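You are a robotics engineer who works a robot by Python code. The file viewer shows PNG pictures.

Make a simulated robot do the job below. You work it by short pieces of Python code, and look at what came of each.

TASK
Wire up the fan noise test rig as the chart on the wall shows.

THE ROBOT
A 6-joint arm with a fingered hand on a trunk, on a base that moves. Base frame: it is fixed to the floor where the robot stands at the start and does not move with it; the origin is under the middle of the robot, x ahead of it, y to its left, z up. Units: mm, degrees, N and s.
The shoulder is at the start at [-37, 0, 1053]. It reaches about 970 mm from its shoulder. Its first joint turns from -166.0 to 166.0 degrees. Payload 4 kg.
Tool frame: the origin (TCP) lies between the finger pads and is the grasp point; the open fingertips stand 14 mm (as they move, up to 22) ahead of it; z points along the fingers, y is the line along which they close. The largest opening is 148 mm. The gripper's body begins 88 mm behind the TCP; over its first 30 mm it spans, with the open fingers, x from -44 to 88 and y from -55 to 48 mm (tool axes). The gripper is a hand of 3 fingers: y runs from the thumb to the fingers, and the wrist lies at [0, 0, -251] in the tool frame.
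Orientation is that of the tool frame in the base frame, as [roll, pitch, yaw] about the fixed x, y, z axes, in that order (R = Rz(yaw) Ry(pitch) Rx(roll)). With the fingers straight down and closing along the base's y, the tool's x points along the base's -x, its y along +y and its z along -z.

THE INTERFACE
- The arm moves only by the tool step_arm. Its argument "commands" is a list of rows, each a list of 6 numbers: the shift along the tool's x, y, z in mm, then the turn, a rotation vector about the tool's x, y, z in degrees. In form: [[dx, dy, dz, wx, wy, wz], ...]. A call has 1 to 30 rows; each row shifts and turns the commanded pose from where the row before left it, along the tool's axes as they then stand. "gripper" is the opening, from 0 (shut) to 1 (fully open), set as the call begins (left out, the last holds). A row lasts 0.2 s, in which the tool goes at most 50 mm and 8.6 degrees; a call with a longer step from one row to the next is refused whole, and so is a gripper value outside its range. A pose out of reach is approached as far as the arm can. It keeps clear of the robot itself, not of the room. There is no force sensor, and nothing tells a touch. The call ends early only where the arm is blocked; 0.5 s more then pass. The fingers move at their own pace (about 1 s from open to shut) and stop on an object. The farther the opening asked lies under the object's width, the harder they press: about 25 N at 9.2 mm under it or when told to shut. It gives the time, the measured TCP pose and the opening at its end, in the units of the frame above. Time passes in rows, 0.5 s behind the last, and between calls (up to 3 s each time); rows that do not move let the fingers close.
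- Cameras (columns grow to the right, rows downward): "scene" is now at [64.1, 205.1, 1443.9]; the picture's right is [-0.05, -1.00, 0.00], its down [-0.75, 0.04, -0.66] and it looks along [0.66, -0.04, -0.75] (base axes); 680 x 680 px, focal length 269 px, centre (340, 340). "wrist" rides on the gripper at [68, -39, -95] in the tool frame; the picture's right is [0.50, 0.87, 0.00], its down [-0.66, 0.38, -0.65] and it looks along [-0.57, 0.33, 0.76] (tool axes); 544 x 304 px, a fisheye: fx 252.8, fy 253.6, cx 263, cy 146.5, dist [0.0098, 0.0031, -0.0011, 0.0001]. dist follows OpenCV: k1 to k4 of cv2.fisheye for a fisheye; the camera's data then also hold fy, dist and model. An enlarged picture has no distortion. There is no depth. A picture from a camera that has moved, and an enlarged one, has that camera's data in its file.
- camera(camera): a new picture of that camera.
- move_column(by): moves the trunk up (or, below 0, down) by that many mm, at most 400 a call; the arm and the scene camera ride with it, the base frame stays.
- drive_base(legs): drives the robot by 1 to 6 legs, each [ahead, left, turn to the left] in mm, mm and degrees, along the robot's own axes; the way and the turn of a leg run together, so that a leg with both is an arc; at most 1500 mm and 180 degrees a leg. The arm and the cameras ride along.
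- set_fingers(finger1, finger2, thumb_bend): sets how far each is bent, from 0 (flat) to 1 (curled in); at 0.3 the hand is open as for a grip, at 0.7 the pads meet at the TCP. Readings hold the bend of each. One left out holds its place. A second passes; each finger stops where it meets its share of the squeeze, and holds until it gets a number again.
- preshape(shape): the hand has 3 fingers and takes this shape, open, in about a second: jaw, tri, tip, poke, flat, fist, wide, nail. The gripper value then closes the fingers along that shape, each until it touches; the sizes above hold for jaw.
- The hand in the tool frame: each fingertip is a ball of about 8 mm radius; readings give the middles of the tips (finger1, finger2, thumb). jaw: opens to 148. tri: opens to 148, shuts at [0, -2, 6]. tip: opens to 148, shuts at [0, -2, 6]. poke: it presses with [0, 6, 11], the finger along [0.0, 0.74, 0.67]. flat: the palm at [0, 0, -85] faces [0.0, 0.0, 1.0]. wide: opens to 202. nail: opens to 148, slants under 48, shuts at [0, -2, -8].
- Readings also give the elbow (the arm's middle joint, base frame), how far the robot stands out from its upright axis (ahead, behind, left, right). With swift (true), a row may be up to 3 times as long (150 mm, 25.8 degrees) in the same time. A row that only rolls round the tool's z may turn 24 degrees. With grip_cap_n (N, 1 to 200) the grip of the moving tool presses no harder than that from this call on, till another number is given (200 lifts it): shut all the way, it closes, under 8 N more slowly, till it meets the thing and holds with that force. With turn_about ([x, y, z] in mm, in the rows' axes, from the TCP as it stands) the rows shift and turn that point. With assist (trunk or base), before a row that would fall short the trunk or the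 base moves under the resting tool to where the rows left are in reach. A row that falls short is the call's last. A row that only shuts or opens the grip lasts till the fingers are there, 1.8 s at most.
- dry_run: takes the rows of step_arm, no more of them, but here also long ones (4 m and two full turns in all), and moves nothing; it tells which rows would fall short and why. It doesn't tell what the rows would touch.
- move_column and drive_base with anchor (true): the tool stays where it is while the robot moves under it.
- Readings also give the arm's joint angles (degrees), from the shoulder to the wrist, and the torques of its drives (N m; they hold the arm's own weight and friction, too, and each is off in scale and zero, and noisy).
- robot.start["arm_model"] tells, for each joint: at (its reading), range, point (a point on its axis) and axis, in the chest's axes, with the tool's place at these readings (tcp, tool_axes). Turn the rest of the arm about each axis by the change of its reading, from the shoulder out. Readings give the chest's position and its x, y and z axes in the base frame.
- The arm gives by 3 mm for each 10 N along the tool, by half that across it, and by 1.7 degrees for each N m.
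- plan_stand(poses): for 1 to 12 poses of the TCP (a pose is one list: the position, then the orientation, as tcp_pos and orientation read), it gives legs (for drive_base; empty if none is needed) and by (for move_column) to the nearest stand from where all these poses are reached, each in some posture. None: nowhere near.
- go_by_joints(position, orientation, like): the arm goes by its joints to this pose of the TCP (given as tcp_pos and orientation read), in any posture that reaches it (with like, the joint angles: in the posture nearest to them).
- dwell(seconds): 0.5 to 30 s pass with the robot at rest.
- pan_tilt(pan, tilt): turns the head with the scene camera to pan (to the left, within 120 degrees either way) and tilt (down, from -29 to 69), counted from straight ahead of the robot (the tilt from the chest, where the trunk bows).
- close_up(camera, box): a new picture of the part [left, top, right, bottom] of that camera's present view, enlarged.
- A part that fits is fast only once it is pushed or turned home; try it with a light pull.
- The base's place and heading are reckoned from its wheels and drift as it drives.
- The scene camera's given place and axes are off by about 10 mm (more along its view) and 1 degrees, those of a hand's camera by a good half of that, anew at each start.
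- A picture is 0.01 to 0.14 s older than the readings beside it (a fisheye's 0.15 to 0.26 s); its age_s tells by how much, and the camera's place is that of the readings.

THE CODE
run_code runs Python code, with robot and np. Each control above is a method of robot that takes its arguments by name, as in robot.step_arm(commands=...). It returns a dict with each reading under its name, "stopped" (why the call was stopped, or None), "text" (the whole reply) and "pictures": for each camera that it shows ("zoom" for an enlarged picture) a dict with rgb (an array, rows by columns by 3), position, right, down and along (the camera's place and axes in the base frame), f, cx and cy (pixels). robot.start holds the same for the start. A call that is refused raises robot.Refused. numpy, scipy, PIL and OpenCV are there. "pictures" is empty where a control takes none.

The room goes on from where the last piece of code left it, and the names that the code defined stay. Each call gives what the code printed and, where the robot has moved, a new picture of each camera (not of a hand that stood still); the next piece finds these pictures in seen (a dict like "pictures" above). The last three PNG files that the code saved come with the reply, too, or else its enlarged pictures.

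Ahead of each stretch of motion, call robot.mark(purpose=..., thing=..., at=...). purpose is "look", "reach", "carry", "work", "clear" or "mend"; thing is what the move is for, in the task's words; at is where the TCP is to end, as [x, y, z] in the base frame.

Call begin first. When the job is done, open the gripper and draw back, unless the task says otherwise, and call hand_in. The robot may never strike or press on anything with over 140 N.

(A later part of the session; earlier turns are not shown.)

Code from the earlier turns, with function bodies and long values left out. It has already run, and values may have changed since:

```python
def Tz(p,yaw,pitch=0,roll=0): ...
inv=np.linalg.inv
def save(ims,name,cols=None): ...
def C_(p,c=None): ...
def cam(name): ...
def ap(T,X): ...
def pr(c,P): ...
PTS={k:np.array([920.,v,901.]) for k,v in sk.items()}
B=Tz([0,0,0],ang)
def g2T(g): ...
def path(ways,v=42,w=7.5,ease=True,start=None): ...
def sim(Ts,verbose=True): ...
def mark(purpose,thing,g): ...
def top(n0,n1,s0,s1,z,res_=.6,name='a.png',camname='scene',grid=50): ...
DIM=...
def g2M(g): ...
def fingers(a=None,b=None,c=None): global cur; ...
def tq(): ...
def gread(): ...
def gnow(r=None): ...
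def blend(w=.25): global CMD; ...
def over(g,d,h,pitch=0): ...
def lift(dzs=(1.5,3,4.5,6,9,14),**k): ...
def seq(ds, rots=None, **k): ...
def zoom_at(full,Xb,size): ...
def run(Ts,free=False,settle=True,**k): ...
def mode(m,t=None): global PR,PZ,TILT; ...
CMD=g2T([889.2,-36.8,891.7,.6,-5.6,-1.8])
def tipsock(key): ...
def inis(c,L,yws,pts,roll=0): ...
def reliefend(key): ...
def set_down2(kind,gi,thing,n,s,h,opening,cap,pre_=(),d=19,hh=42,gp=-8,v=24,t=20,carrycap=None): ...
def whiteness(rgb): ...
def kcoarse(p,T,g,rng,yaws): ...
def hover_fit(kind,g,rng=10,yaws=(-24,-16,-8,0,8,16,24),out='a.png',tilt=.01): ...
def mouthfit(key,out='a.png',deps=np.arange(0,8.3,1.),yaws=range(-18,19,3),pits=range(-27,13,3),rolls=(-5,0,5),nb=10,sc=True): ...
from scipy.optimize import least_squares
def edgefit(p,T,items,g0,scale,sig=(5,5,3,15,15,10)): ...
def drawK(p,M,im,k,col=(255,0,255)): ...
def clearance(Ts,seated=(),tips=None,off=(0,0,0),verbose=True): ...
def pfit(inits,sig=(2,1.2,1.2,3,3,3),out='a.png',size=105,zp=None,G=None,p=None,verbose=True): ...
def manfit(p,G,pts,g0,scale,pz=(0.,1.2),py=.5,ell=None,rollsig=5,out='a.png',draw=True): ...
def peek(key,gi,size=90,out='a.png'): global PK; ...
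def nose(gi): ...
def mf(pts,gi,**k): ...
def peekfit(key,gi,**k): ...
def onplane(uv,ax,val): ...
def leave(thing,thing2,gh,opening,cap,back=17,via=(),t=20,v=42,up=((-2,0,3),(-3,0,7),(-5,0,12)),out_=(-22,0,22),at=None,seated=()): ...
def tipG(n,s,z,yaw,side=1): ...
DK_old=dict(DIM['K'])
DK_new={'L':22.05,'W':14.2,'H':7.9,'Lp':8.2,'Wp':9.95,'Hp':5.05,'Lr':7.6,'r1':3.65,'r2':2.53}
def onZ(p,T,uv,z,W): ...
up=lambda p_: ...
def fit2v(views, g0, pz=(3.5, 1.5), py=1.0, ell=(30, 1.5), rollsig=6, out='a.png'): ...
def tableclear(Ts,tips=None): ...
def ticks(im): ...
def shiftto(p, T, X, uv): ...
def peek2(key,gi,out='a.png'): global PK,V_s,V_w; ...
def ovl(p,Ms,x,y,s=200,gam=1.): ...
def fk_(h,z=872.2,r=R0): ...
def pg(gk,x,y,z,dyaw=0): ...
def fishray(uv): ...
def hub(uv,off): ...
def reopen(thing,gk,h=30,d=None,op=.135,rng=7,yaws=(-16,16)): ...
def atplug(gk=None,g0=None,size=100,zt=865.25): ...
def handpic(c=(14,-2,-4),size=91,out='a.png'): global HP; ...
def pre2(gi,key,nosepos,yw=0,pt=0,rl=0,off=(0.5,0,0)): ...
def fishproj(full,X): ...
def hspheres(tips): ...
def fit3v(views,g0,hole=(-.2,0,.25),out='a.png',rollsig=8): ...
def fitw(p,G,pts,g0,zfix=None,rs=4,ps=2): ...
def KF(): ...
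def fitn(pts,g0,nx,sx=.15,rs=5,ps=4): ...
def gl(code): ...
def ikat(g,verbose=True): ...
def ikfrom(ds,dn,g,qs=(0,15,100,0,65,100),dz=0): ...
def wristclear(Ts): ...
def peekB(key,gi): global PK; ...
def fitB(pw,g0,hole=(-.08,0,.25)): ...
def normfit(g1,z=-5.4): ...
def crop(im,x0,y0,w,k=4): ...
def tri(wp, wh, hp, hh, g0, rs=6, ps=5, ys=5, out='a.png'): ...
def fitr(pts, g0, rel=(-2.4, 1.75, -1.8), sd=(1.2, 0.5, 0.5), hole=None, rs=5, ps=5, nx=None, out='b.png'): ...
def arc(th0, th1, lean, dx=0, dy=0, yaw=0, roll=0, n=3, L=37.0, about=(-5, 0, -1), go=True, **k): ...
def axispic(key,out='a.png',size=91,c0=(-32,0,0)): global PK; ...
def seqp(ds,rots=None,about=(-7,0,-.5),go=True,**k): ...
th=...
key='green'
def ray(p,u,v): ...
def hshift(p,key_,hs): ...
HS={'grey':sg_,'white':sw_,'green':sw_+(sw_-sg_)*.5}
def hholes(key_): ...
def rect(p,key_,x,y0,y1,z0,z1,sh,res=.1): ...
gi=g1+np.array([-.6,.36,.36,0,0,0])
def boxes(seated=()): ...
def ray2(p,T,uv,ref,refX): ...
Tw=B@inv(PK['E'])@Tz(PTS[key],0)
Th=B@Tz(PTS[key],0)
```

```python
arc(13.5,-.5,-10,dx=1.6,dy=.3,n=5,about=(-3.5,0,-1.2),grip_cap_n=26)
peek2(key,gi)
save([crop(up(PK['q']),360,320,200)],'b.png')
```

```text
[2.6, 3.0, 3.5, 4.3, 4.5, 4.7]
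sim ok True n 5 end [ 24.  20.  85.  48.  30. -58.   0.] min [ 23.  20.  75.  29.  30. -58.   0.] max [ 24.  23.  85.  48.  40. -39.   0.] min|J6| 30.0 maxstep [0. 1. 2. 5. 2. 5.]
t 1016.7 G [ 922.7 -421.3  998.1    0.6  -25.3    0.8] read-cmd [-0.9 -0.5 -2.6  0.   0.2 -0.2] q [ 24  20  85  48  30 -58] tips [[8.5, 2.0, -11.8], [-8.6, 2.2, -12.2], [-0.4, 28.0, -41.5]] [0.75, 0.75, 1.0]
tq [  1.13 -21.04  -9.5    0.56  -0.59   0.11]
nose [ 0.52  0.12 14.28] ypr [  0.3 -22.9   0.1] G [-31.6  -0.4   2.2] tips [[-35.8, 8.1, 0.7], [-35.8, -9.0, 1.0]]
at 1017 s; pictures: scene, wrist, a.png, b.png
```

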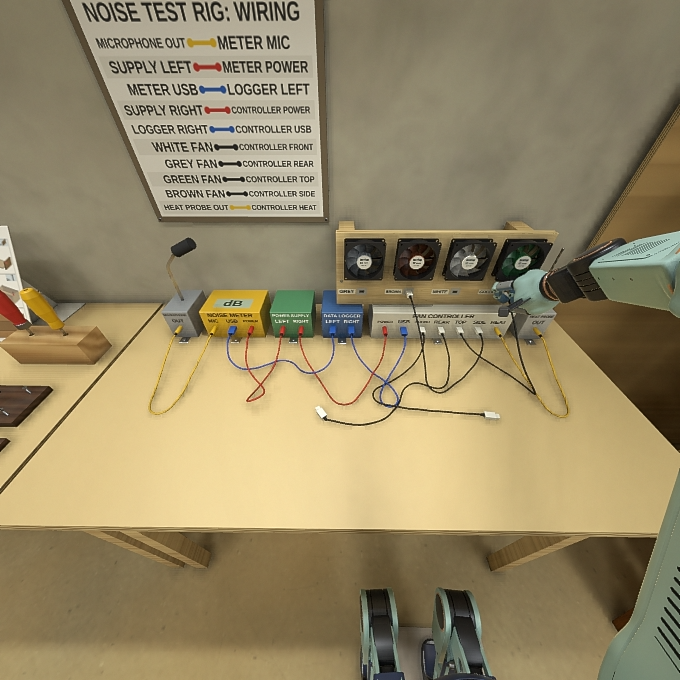

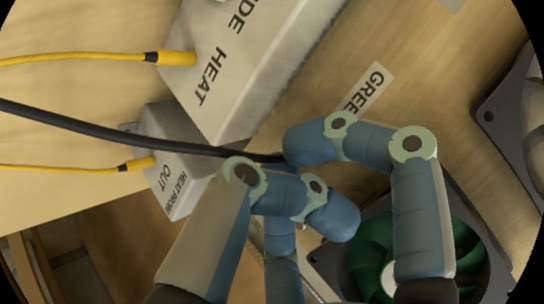

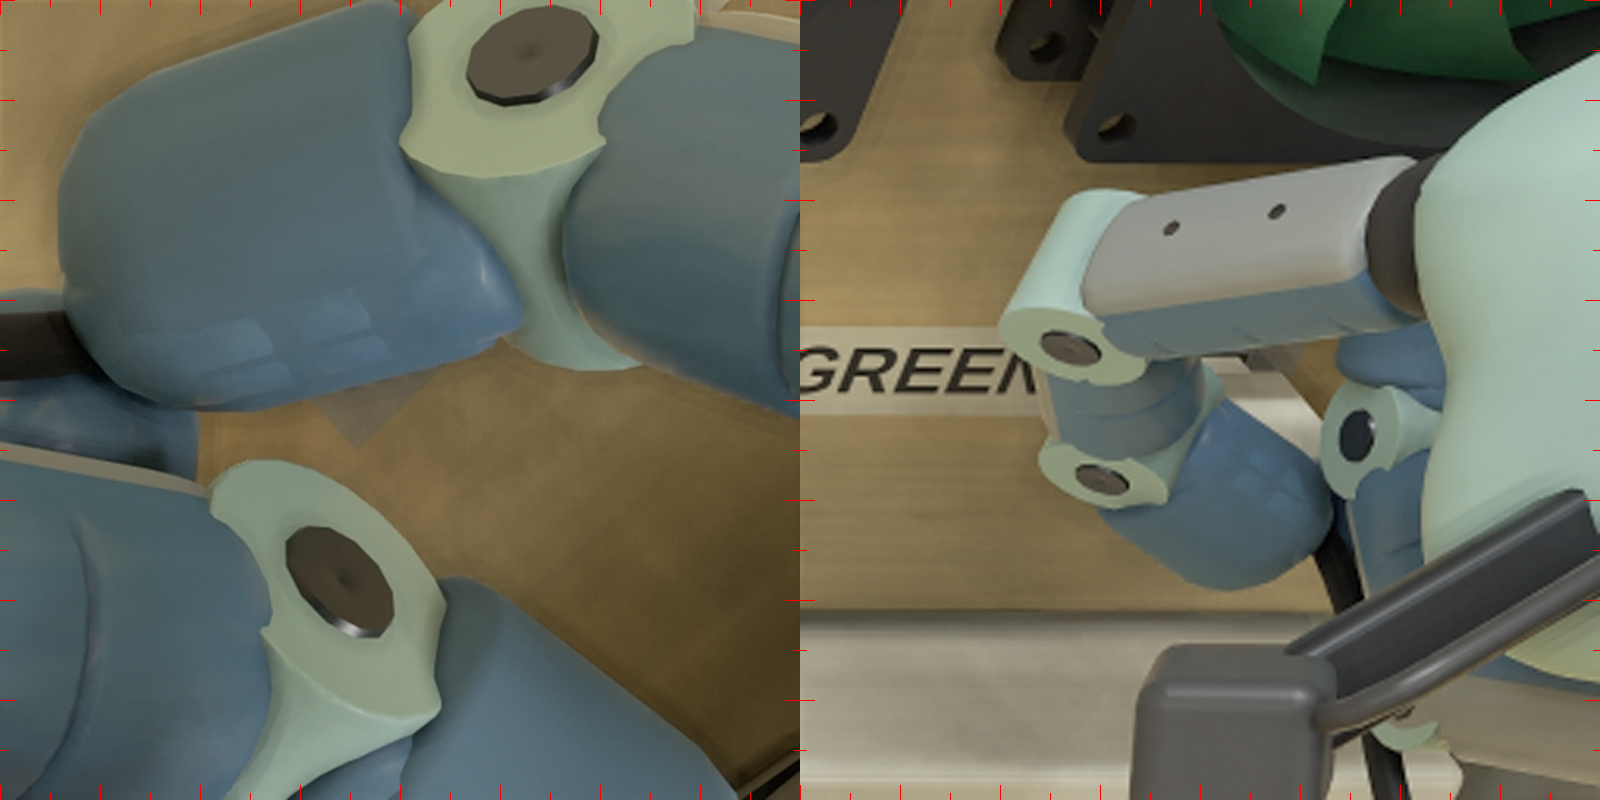

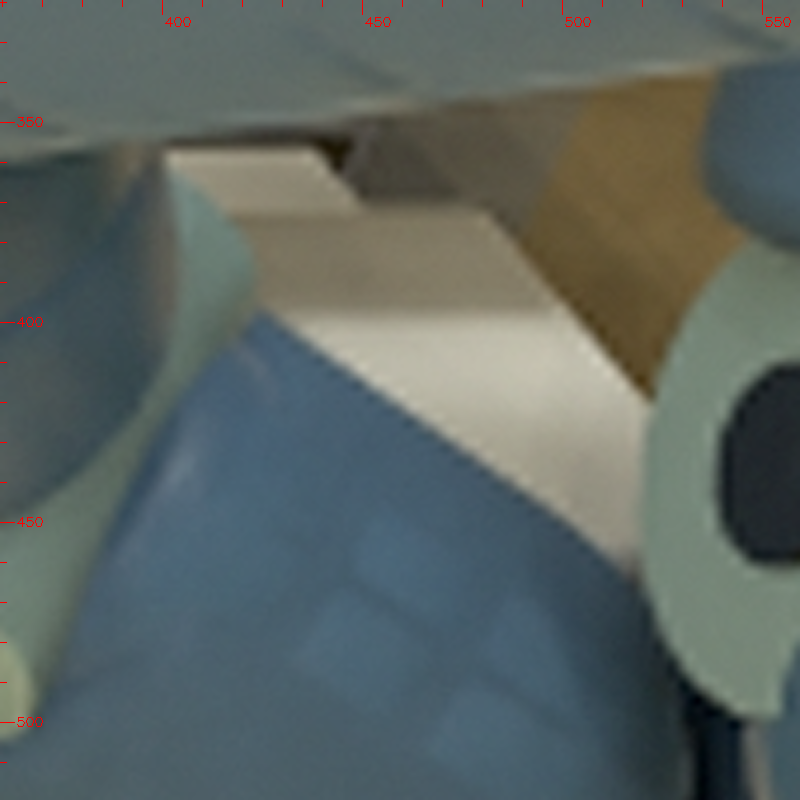

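```python
def headfit(pts,m0=(-6,0,0,0,0,0),ref=(447.8,353.5),out='a.png'):
    key=PK['key'];p=PK['q'];c=C_(p);k=800/p['rgb'].shape[0];T=B@Tz(PTS[key],0);Fk=KF()
    a=HS[key];T=T.copy();T[:3,3]+=a[0]*c['right']+a[1]*c['down']
    def f(m):
        r=[];M=g2M(m)
        for nm,uv in pts:
            a,b=Fk[nm];uv=np.array(uv,float);A=pr(c,ap(T@M,a))*k
            if b is None:r+=list(A-uv)
            else:d=pr(c,ap(T@M,b))*k-A;r.append((d[0]*(uv-A)[1]-d[1]*(uv-A)[0])/np.linalg.norm(d)*1.5)
        e=m[:3]-M[:3,0]*m[0]/M[0,0]
        return np.array(r+[e[1]/.2,e[2]/.15,m[3]/2,m[4]/3,m[5]/1])
    s=least_squares(f,np.array(m0,float));print('plug in socket frame',s.x.round(2),'res',s.fun.round(1));save(ticks(drawK(p,T@g2M(s.x),up(p),k)),out);return s.x
m=headfit([('FR',(481,371.5)),('right',(522,420)),('front',(425,372.5)),('pright',(438,357)),('pright',(449,370))])
```

```text
plug in socket frame [-6.43  0.21  0.05  0.17  1.8   0.29] res [-1.8  1.4 -0.2  0.2 -0.6 -1.5  1.1 -1.   0.1  0.6  0.3]
at 1017 s; pictures: a.png
```

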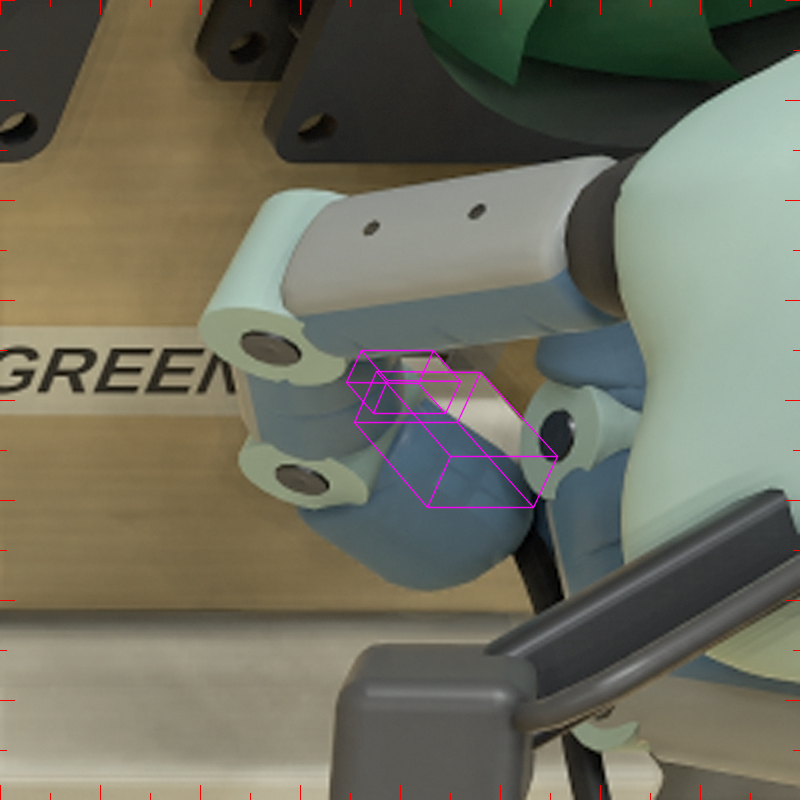

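```python
seqp([[2.0,0,.05]]*6,[(0,-1.9,0)]*6,about=(-6,0,-.5),grip_cap_n=28)
peek2(key,gi)
save([crop(up(PK['q']),360,320,200)],'b.png')
```

```text
[4.7, 4.1, 3.5, 2.9, 2.3, 1.8, 1.3]
sim ok True n 6 end [ 25.  20.  92.  85.  25. -95.   0.] min [ 24.  19.  85.  48.  25. -95.   0.] max [ 25.  20.  92.  85.  30. -58.   0.] min|J6| 25.0 maxstep [0. 0. 1. 7. 2. 7.]
t 1018.5 G [ 934.  -421.3  999.3    0.7  -36.7    0.6] read-cmd [-4.2 -0.6 -1.2 -0.2 -0.  -0.2] q [ 25  19  92  86  24 -95] tips [[8.2, -1.3, -13.1], [-8.6, -1.6, -14.0], [0.0, 28.4, -38.4]] [0.76, 0.77, 1.0]
tq [ -0.4  -20.55 -10.96   1.04   0.2    0.1 ]
nose [ 6.2  -0.12 23.61] ypr [  0.4 -34.4  -0.1] G [-22.9  -0.6   5.4] tips [[-29.6, 7.6, 1.1], [-30.4, -9.2, 1.2]]
at 1019 s; pictures: scene, wrist, a.png, b.png
```

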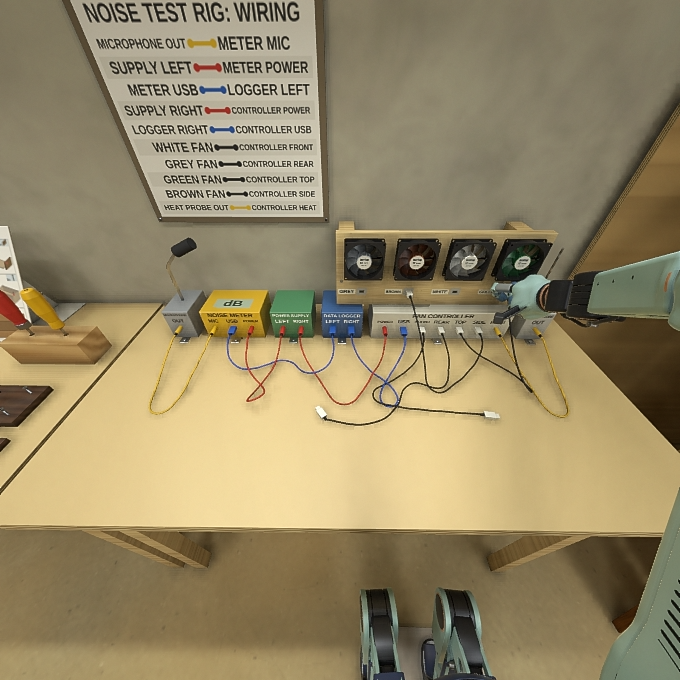

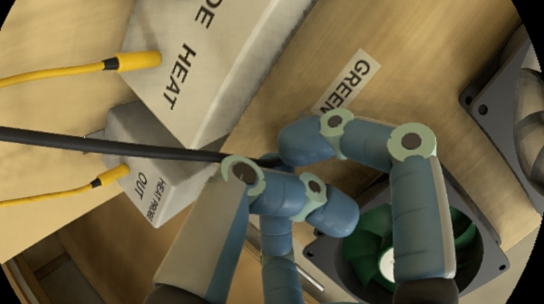

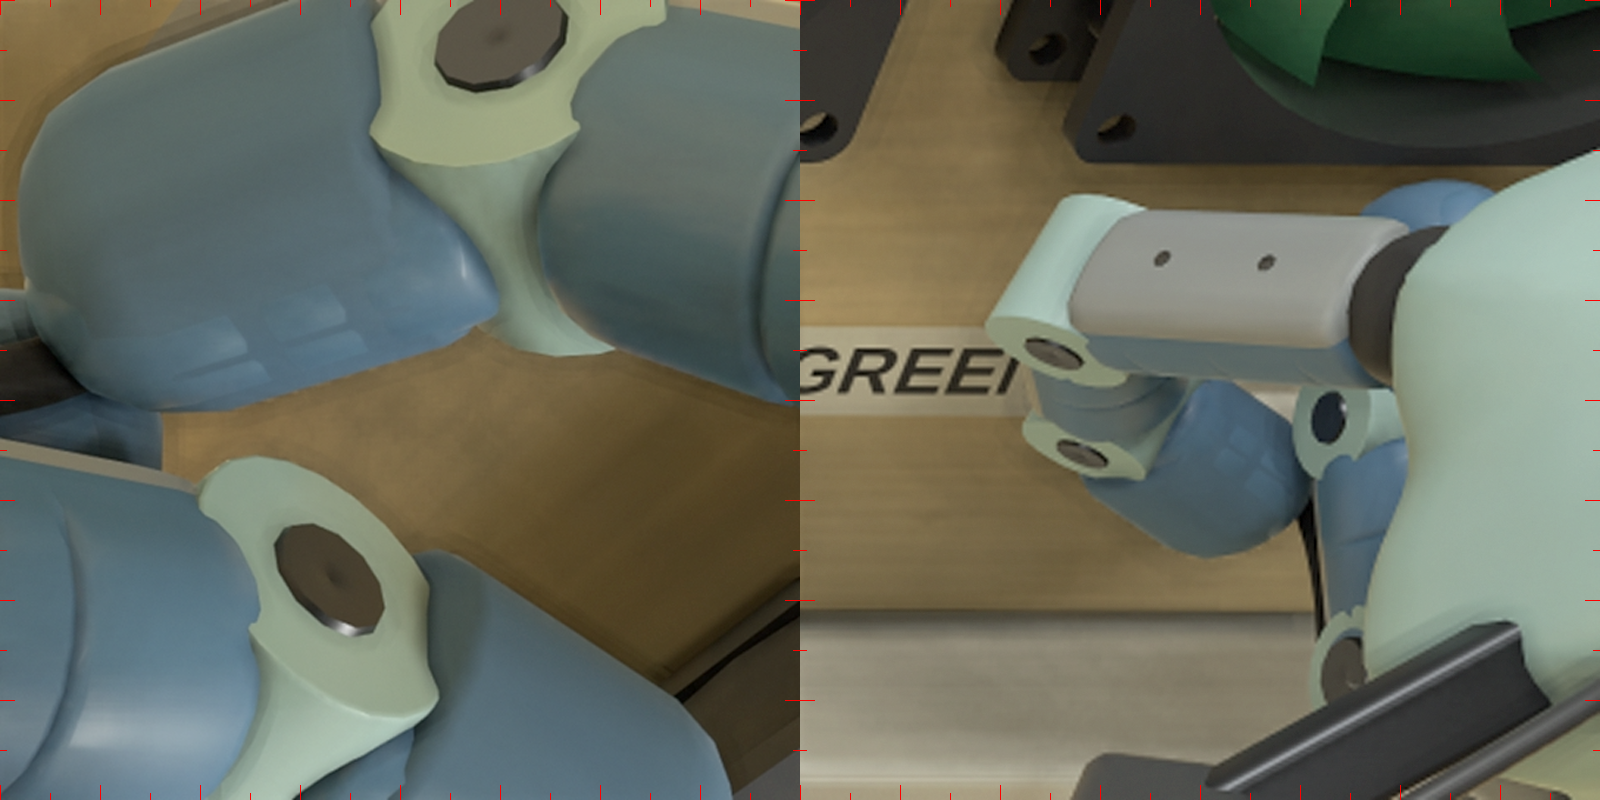

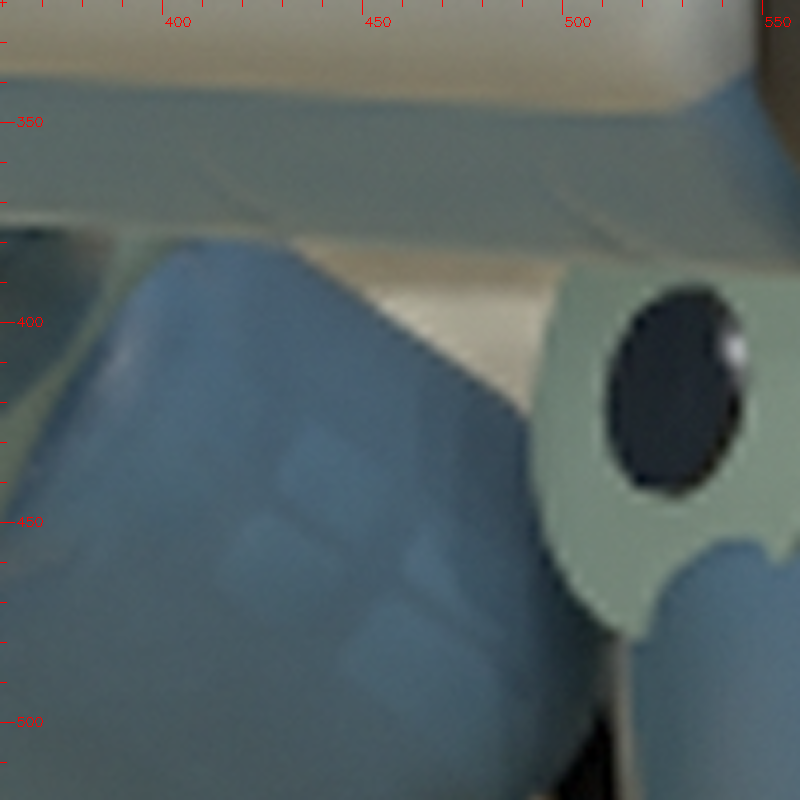

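```python
seqp([[1.3,0,-.15],[1.2,0,-.15]],[(0,-.7,0)]*2,about=(-7,0,-.5))
axispic(key)
```

```text
[1.3, 0.8, 0.5]
sim ok True n 2 end [ 25.  20.  92.  90.  25. -99.   0.] min [ 25.  20.  92.  85.  25. -99.   0.] max [ 25.  20.  92.  90.  25. -94.   0.] min|J6| 25.0 maxstep [0. 0. 0. 3. 0. 2.]
t 1019.3 G [ 936.3 -421.3  999.2    0.7  -38.1    0.6] read-cmd [-4.3 -1.4 -1.   0.   0.2  0.2] q [  25   20   93   90   25 -100] tips [[8.7, -1.4, -13.9], [-8.6, -1.6, -14.0], [0.0, 28.4, -38.4]] [0.77, 0.77, 1.0]
tq [ -0.28 -20.69 -11.86   1.31   0.41   0.08]
G [-21.5  -0.9   4.9] tips [[-28.8, 7.8, 0.7], [-28.8, -9.5, 0.5]] mid [-28.8  -0.9   0.6]
at 1020 s; pictures: scene, wrist, a.png
```

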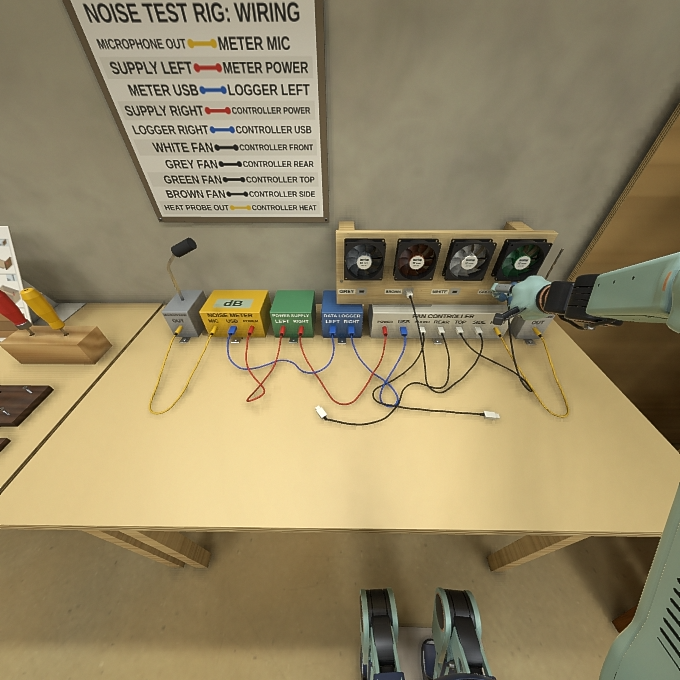

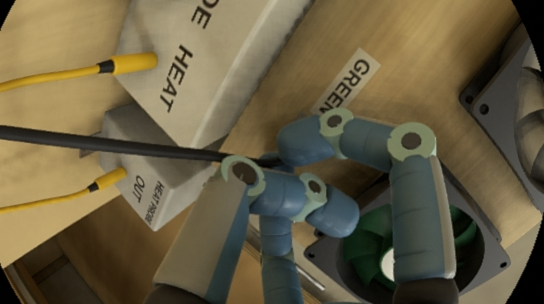

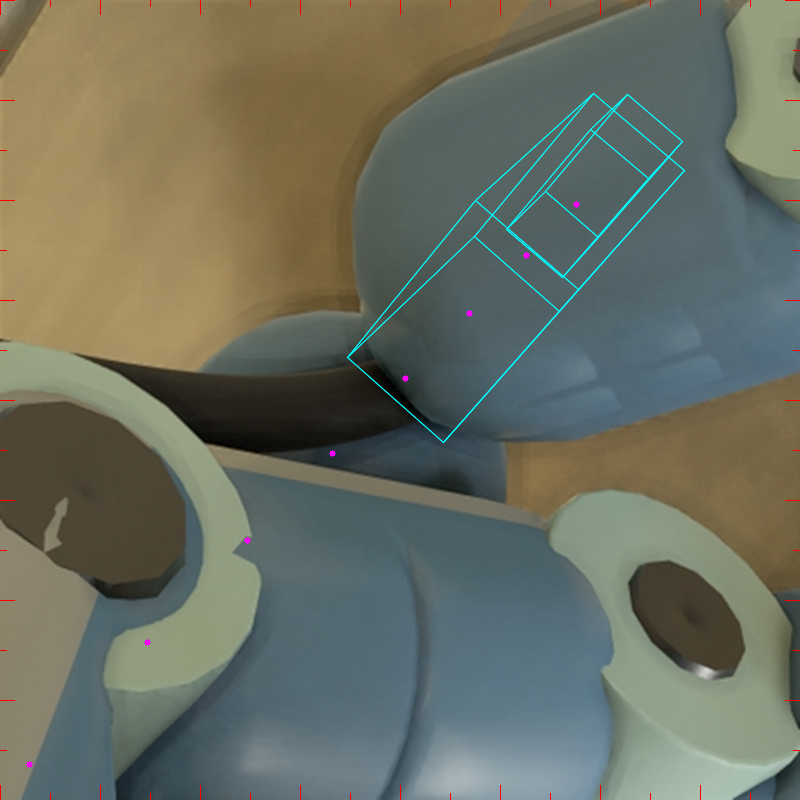

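```python
g0=gnow();mark('clear',th,g0+[-32,0,14,0,16,0])
seqp([[-7,0,0],[-7,0,0],[-7,0,.3],[-3,0,3],[-4,0,5],[-6,0,8]],[(0,0,0),(0,1,0),(0,3,0),(0,4,0),(0,4,0),(0,4,0)],grip_cap_n=1.5,settle=False)
peek2(key,gi)
save([crop(up(PK['q']),300,280,266,3)],'b.png')
```

```text
[0.5, 6.2, 12.0, 16.5, 16.2, 17.2, 20.0]
sim ok True n 6 end [ 25.  17.  84.  40.  34. -51.   0.] min [  25.   17.   84.   40.   25. -100.    0.] max [ 26.  20.  94.  91.  34. -51.   0.] min|J6| 25.0 maxstep [ 0.  1.  3. 15.  5. 15.]
t 1021.2 G [ 903.4 -421.3 1013.8    0.6  -22.1    0.8] read-cmd [-0.6 -0.2 -1.9 -0.   0.1  0.3] q [ 25  17  85  41  34 -52] tips [[7.2, 1.2, -12.9], [-6.7, 1.0, -13.7], [0.1, 25.5, -39.9]] [0.77, 0.77, 0.99]
tq [  0.93 -17.6   -7.84   0.38  -0.38   0.04]
nose [-15.66   1.07  27.09] ypr [  0.4 -20.    0.6] G [-48.4   0.5  16.7] tips [[-54.0, 7.7, 15.7], [-54.5, -6.2, 16.0]]
at 1021 s; pictures: scene, wrist, a.png, b.png
```

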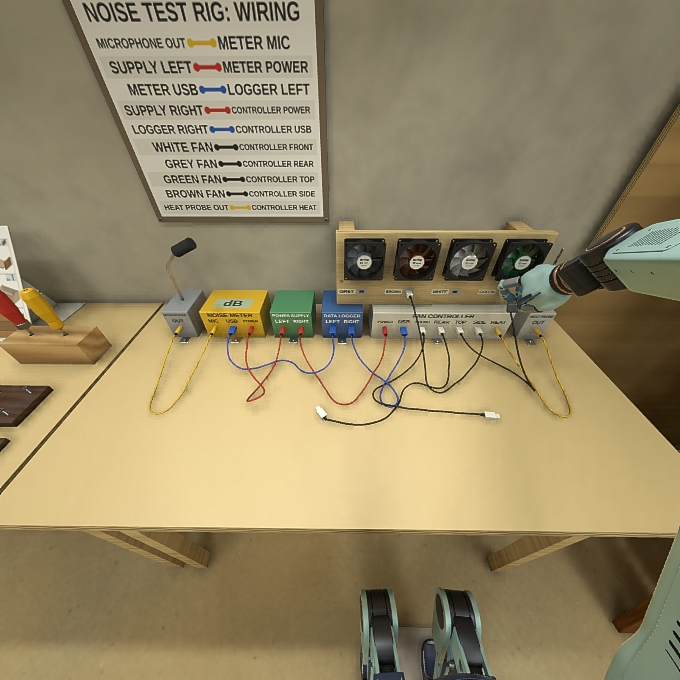

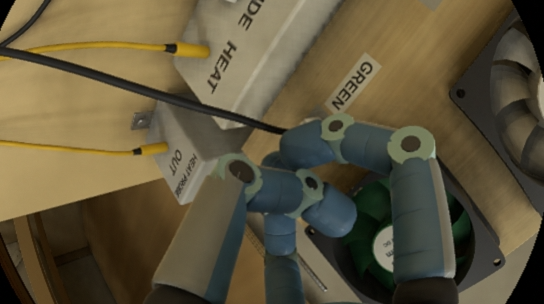

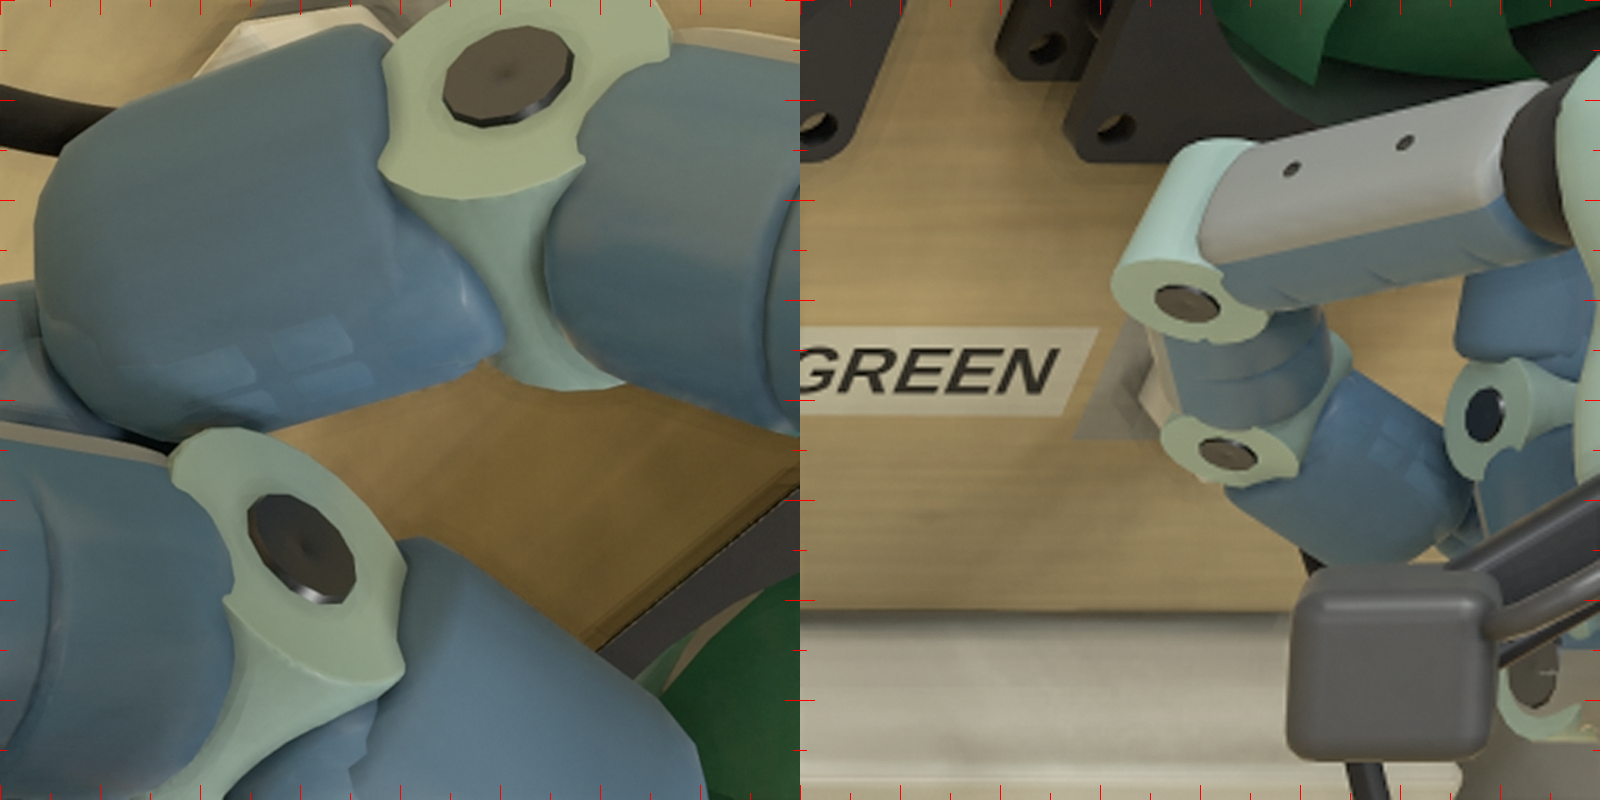

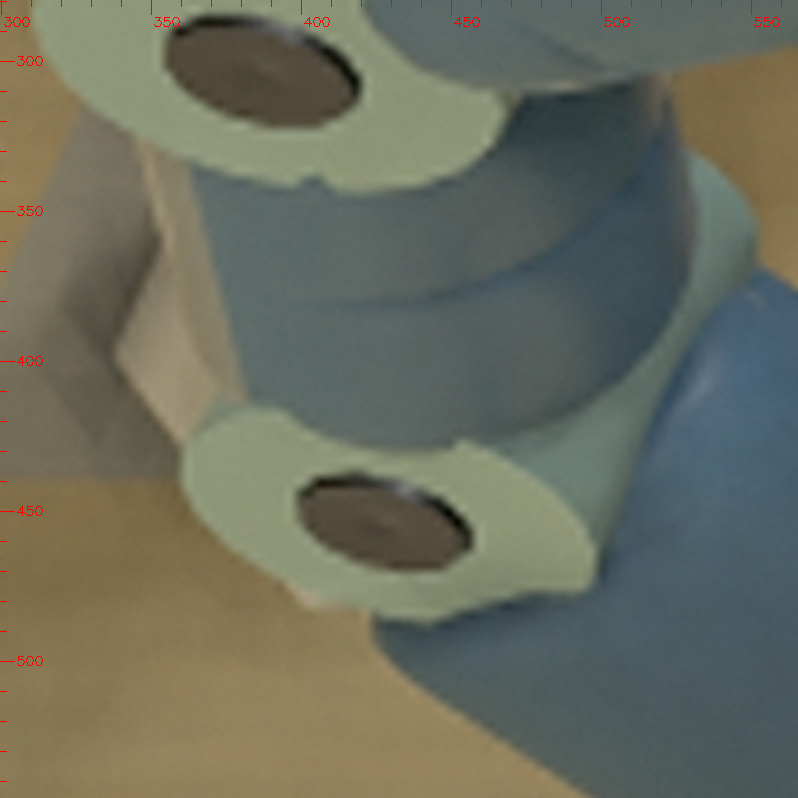

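```python
m=headfit([('FLb',(336,397.5)),('leftb',(358,425)),('LB',(401,484))],m0=(0,0,0,0,0,0),out='b.png')
top(600,930,-560,100,865,.66,'a.png');top(630,720,-370,-260,866,.2,'c.png');
```

```text
plug in socket frame [-0.43  0.03 -0.01 -1.84  0.57 -0.03] res [-0.2 -0.1 -0.1  0.1  0.1  0.1 -0.1 -0.9  0.2 -0. ]
px->n=930-0.66*y, s=100-0.66*x
px->n=720-0.2*y, s=-260-0.2*x
at 1021 s; pictures: b.png, a.png, c.png
```

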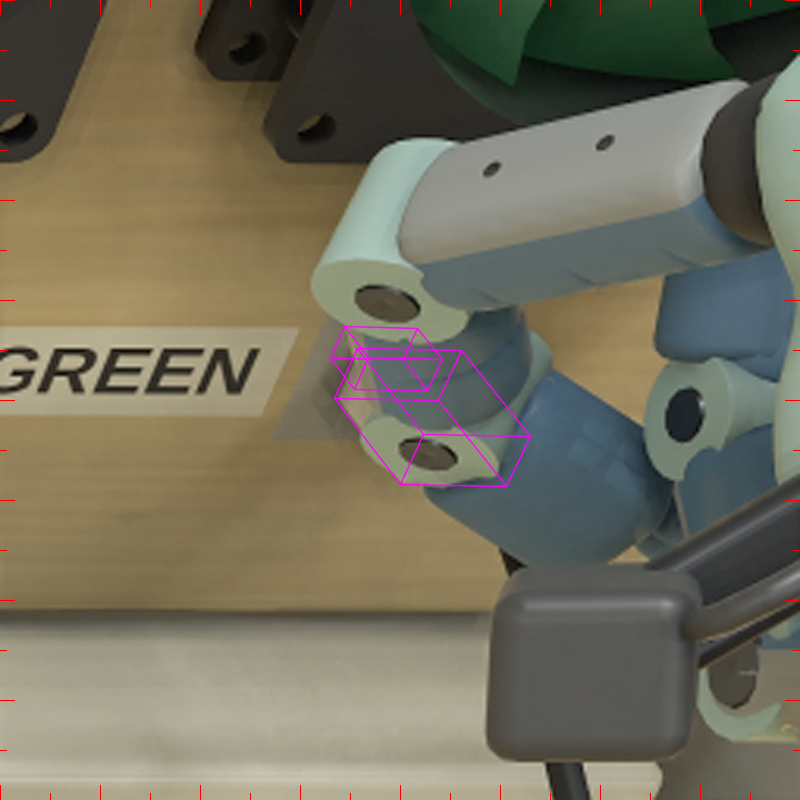

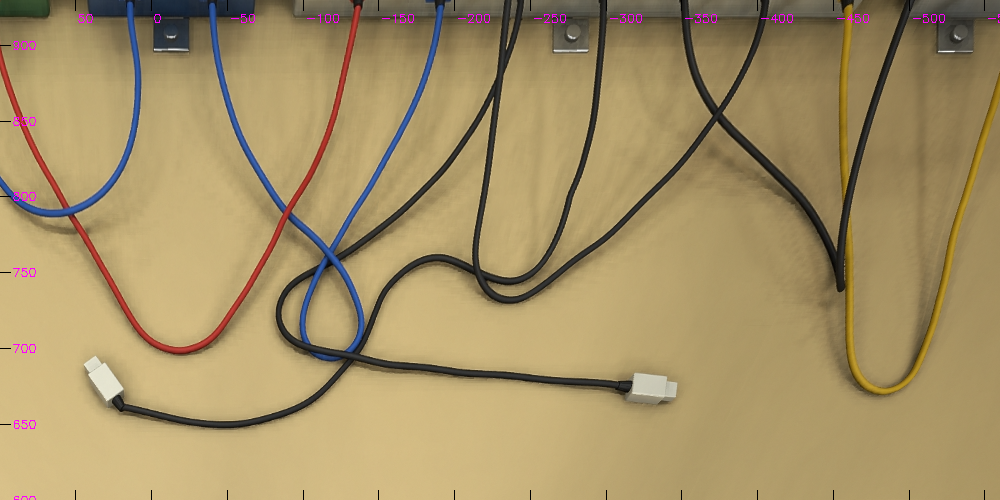

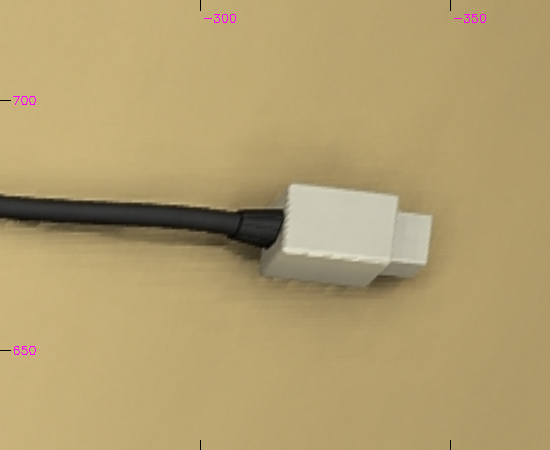

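```python
DIM['K']=DK_new;mode('nail',20)
gk=np.array([672.5,-336.5,865.25,-95,0,0]);gh=over(gk,33,38)
Ts=path([gnow()+[-24,0,12,0,8,0],[790,-385,1010,-30,-3],[705,-320,960,-75],gh],v=42,w=8);ok,Q=sim(Ts);clearance(Ts,('green',));wristclear(Ts)
th='white plug of the first black lead (white fan side)'
if ok:
    mark('reach',th,over(gk,29.8,6));run(Ts,gripper=.08,grip_cap_n=30,free=True,settle=False);fingers(None,1.0,None);blend(.3)
    gk=hover_fit('K',gk,rng=8,yaws=(-12,12));print(gread());tq()
```

```text
sim ok True n 15 end [ -0.   7. 111. -25.  55. 110.   0.] min [ -0.   2.  82. -25.  34. -51.   0.] max [ 25.  17. 111.  41.  55. 110.   0.] min|J6| 34.0 maxstep [ 3.  3.  4.  9.  7. 13.]
{'fan_green': (18.5, 0, 20), 'greenr': (23.1, 0, 0)}
wrist {'fan_green': (39.6, 0, 0)}
t 1024.7 G [ 675.4 -303.8  902.9  -95.    -0.1    0. ] read-cmd [ 0.1 -0.6 -1.   0.  -0.2  0.1] q [  0   7 111 -25  55 110] tips [[11.4, 7.1, -7.8], [-12.1, 6.9, -7.2], [0.0, -14.3, -8.0]] [0.72, 0.72, 0.6]
t 1025.9 G [ 675.4 -303.8  902.9  -95.    -0.1    0. ] read-cmd [ 0.3 -0.7 -0.8  0.  -0.1 -0. ] q [  0   7 111 -25  55 110] tips [[11.4, 7.1, -7.8], [-12.1, 6.9, -7.2], [0.2, 27.1, -37.8]] [0.72, 0.72, 1.0]
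tips in G [[1.8, 11.4, -1.7], [1.8, -12.1, -2.3], [10.3, 0.2, 33.3]]
K [ 672.  -337.2  864.7  -96.6    0.     0. ] score 5.1 table by vision 860.8
[ 675.67 -304.47  902.15  -94.95   -0.2     0.  ]
tq [  0.02 -13.89  -6.4   -0.27   0.13   0.08]
at 1026 s; pictures: scene, wrist, a.png
```

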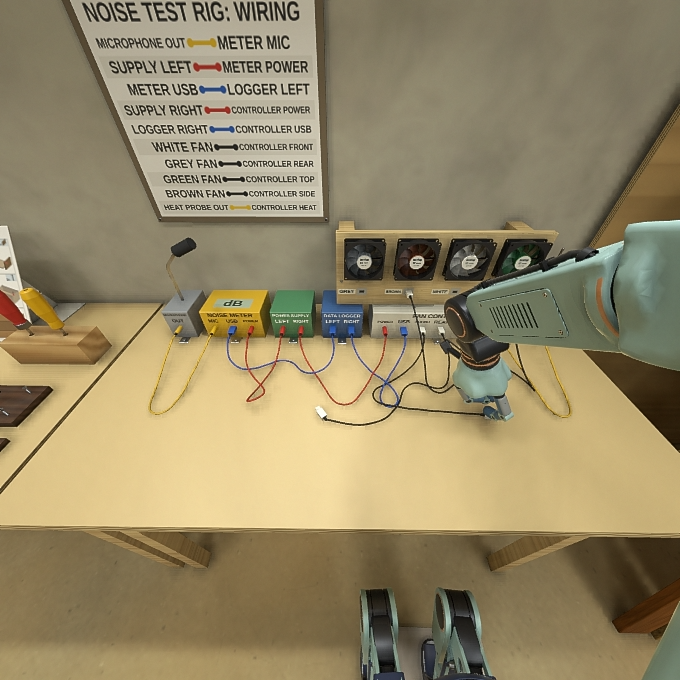

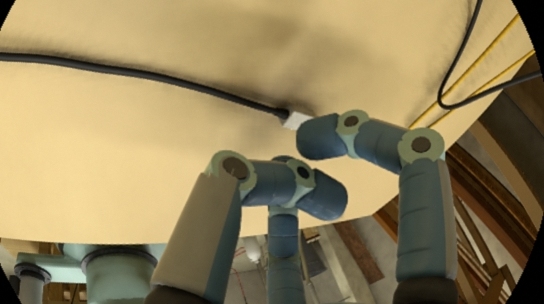

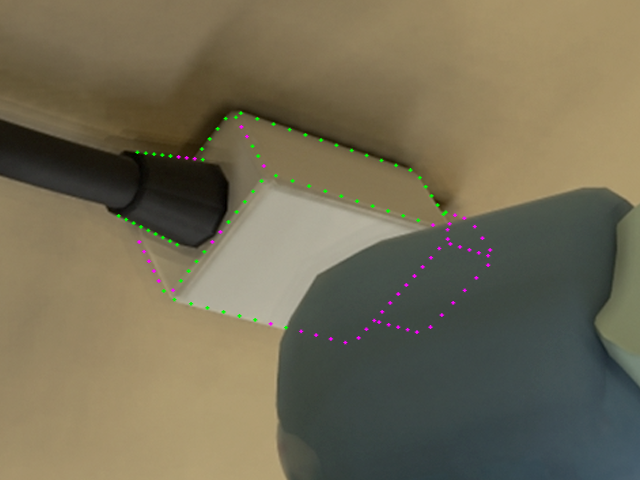

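```python
W=[pg(gk,-34,0,893),pg(gk,-35,0,882),pg(gk,-34.5,0,874.5),pg(gk,-32.5,0,871.7),pg(gk,-30.5,0,871.2),pg(gk,-29.0,0,871.2)]
run([CMD]+[g2T(w) for w in W],grip_cap_n=13);tq();print(gread())
handpic((22,0,-4),100)
```

```text
t 1027.9 G [ 675.3 -308.4  871.2  -96.6    0.     0. ] read-cmd [-1.3  1.9  0.7  0.   0.2  0. ] q [  0  10 113 -26  51 113] tips [[11.4, 7.1, -7.8], [-11.1, 7.6, -7.8], [-0.1, 27.2, -43.3]] [0.72, 0.72, 1.0]
tq [  0.36 -13.6   -5.54  -0.25   0.11   0.04]
[ 674.05 -306.54  871.93  -96.55    0.2     0.  ]
at 1028 s; pictures: scene, wrist, a.png
```

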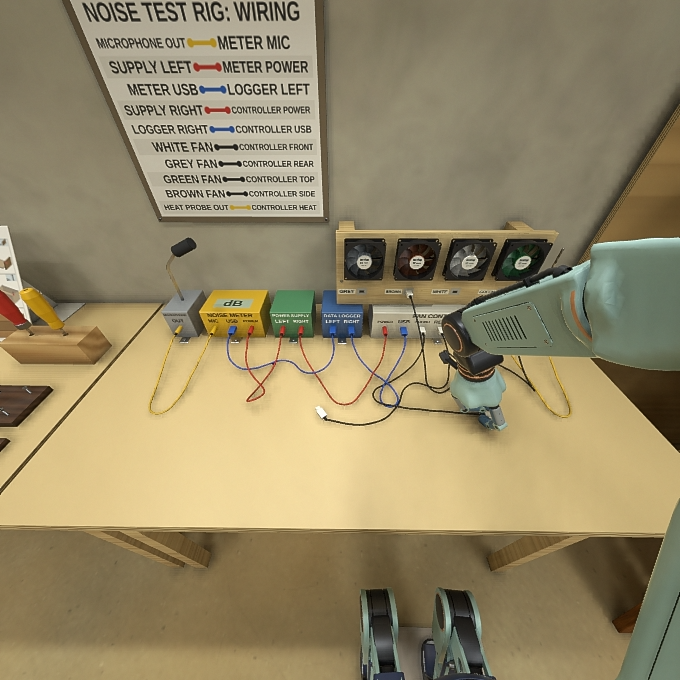

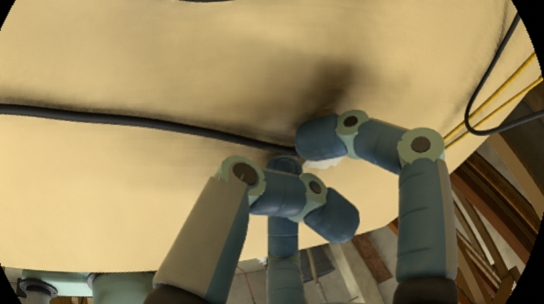

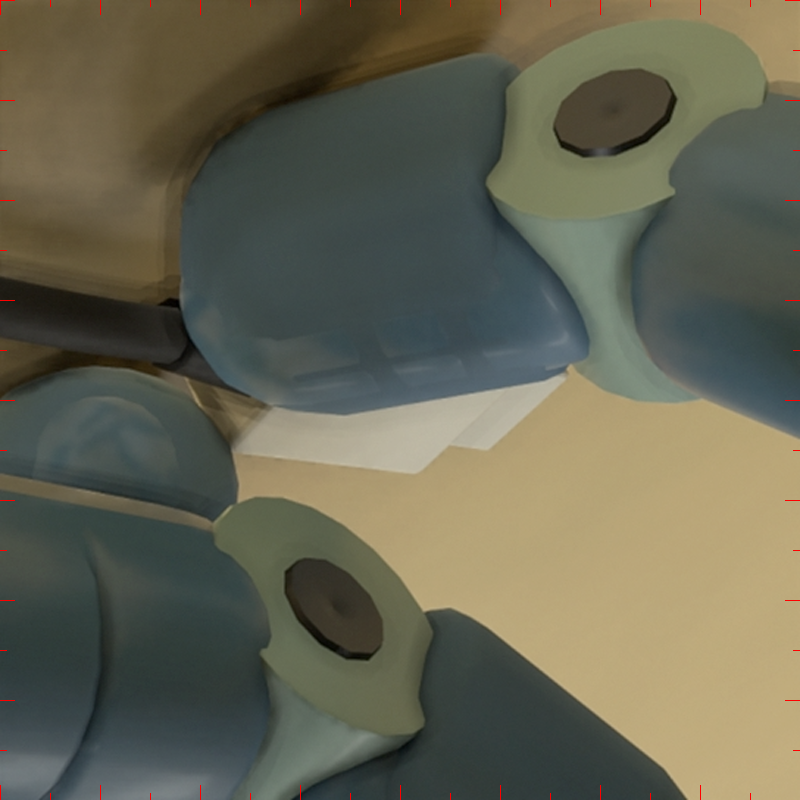

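```python
run([CMD,g2T(pg(gk,-27.5,0,871.2))]);tq()
fingers(.965,None,.965);tq()
handpic((22,0,-4),100)
```

```text
t 1028.7 G [ 675.2 -309.9  871.2  -96.6    0.     0. ] read-cmd [-0.8  0.4  0.   0.   0.2  0. ] q [  1  10 113 -26  50 113] tips [[11.4, 7.1, -7.8], [-11.1, 7.6, -7.8], [-0.1, 27.2, -43.3]] [0.72, 0.72, 1.0]
tq [  0.02 -14.33  -5.92  -0.27   0.17   0.09]
t 1029.8 G [ 675.2 -309.9  871.2  -96.6    0.     0. ] read-cmd [-0.7  0.3 -0.5  0.   0.2  0. ] q [  1  10 113 -26  50 113] tips [[9.3, 1.8, -10.0], [-8.3, 4.6, -9.1], [-0.6, 26.6, -42.7]] [0.75, 0.75, 1.0]
tips in G [[-3.9, 9.3, -1.4], [-1.0, -8.3, -1.3], [8.2, -0.6, 37.8]]
tq [ -0.03 -14.04  -5.34   0.01   0.11   0.03]
at 1030 s; pictures: scene, wrist, a.png
```

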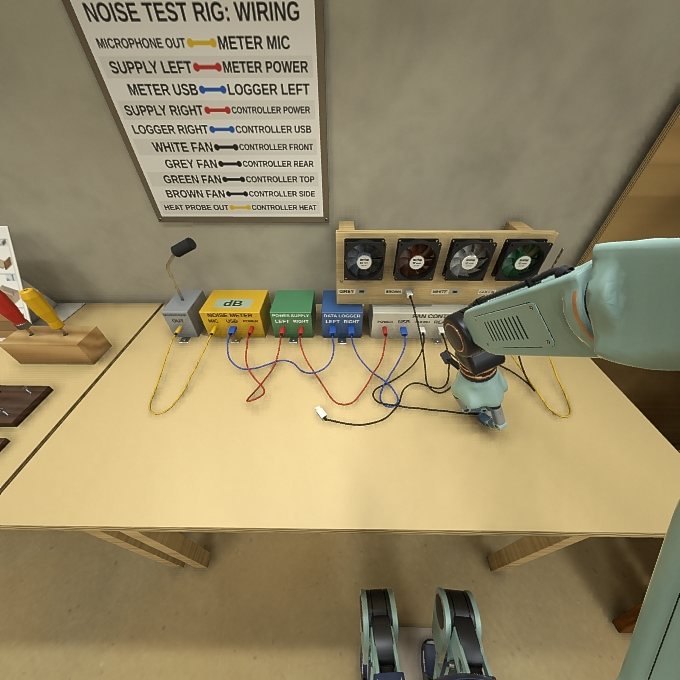

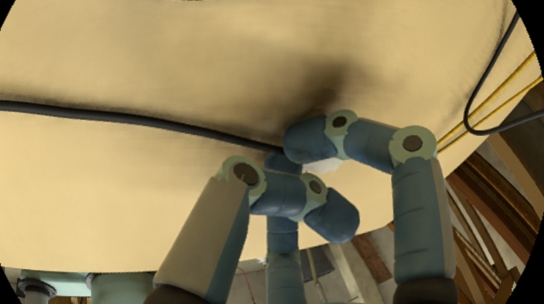

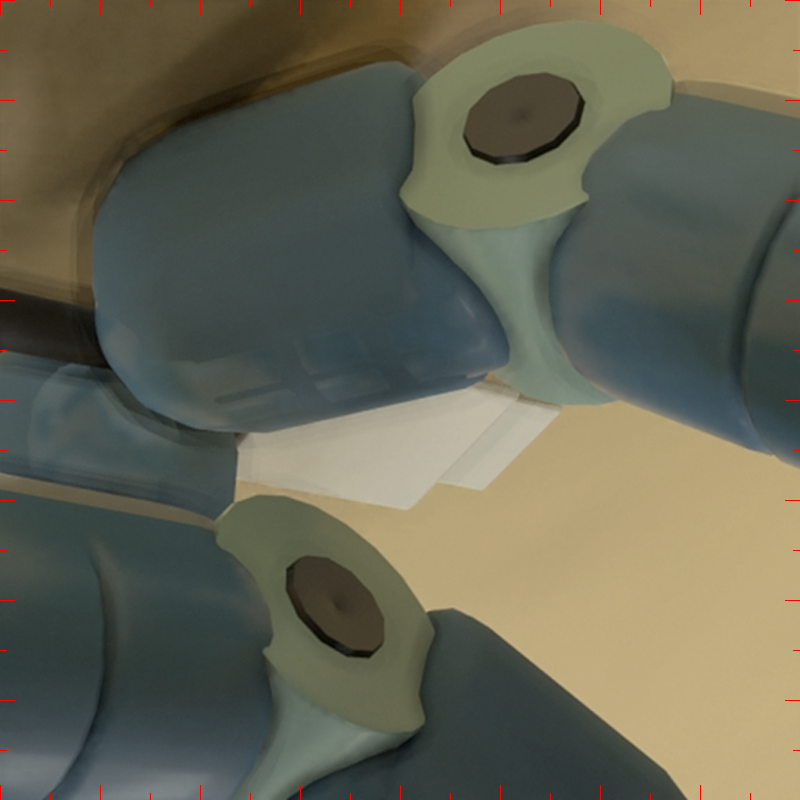

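```python
key='white';DIM['K']=DK_old
gi=np.array([26.2,1.5,0,0,-4,-3.]);gp=pre2(gi,key,[-11.5,0,-2],pt=-14)
mark('carry',th,gp)
lift((1.5,4,9,16,26),grip_cap_n=22)
handpic((22,0,-4),100,'b.png')
fs=cam('scene');Gs=B@g2M(gread());q=zoom_at(fs,ap(Gs,[15,0,-5]),16);save([ticks(up(HP[0])),ticks(up(q))],'a.png')
```

```text
t 1031.3 G [ 675.2 -309.9  897.2  -96.6    0.     0. ] read-cmd [-0.8  0.5 -1.7  0.   0.2  0. ] q [  1   8 111 -24  54 111] tips [[9.2, 3.1, -10.1], [-7.4, 2.6, -10.0], [-0.4, 28.0, -41.2]] [0.74, 0.75, 1.0]
tq [  0.02 -13.75  -6.56  -0.34   0.19   0.09]
[[-2.8, 9.2, -0.9], [-3.2, -7.4, -1.2], [10.0, -0.4, 36.8]]
at 1031 s; pictures: scene, wrist, b.png, a.png
```

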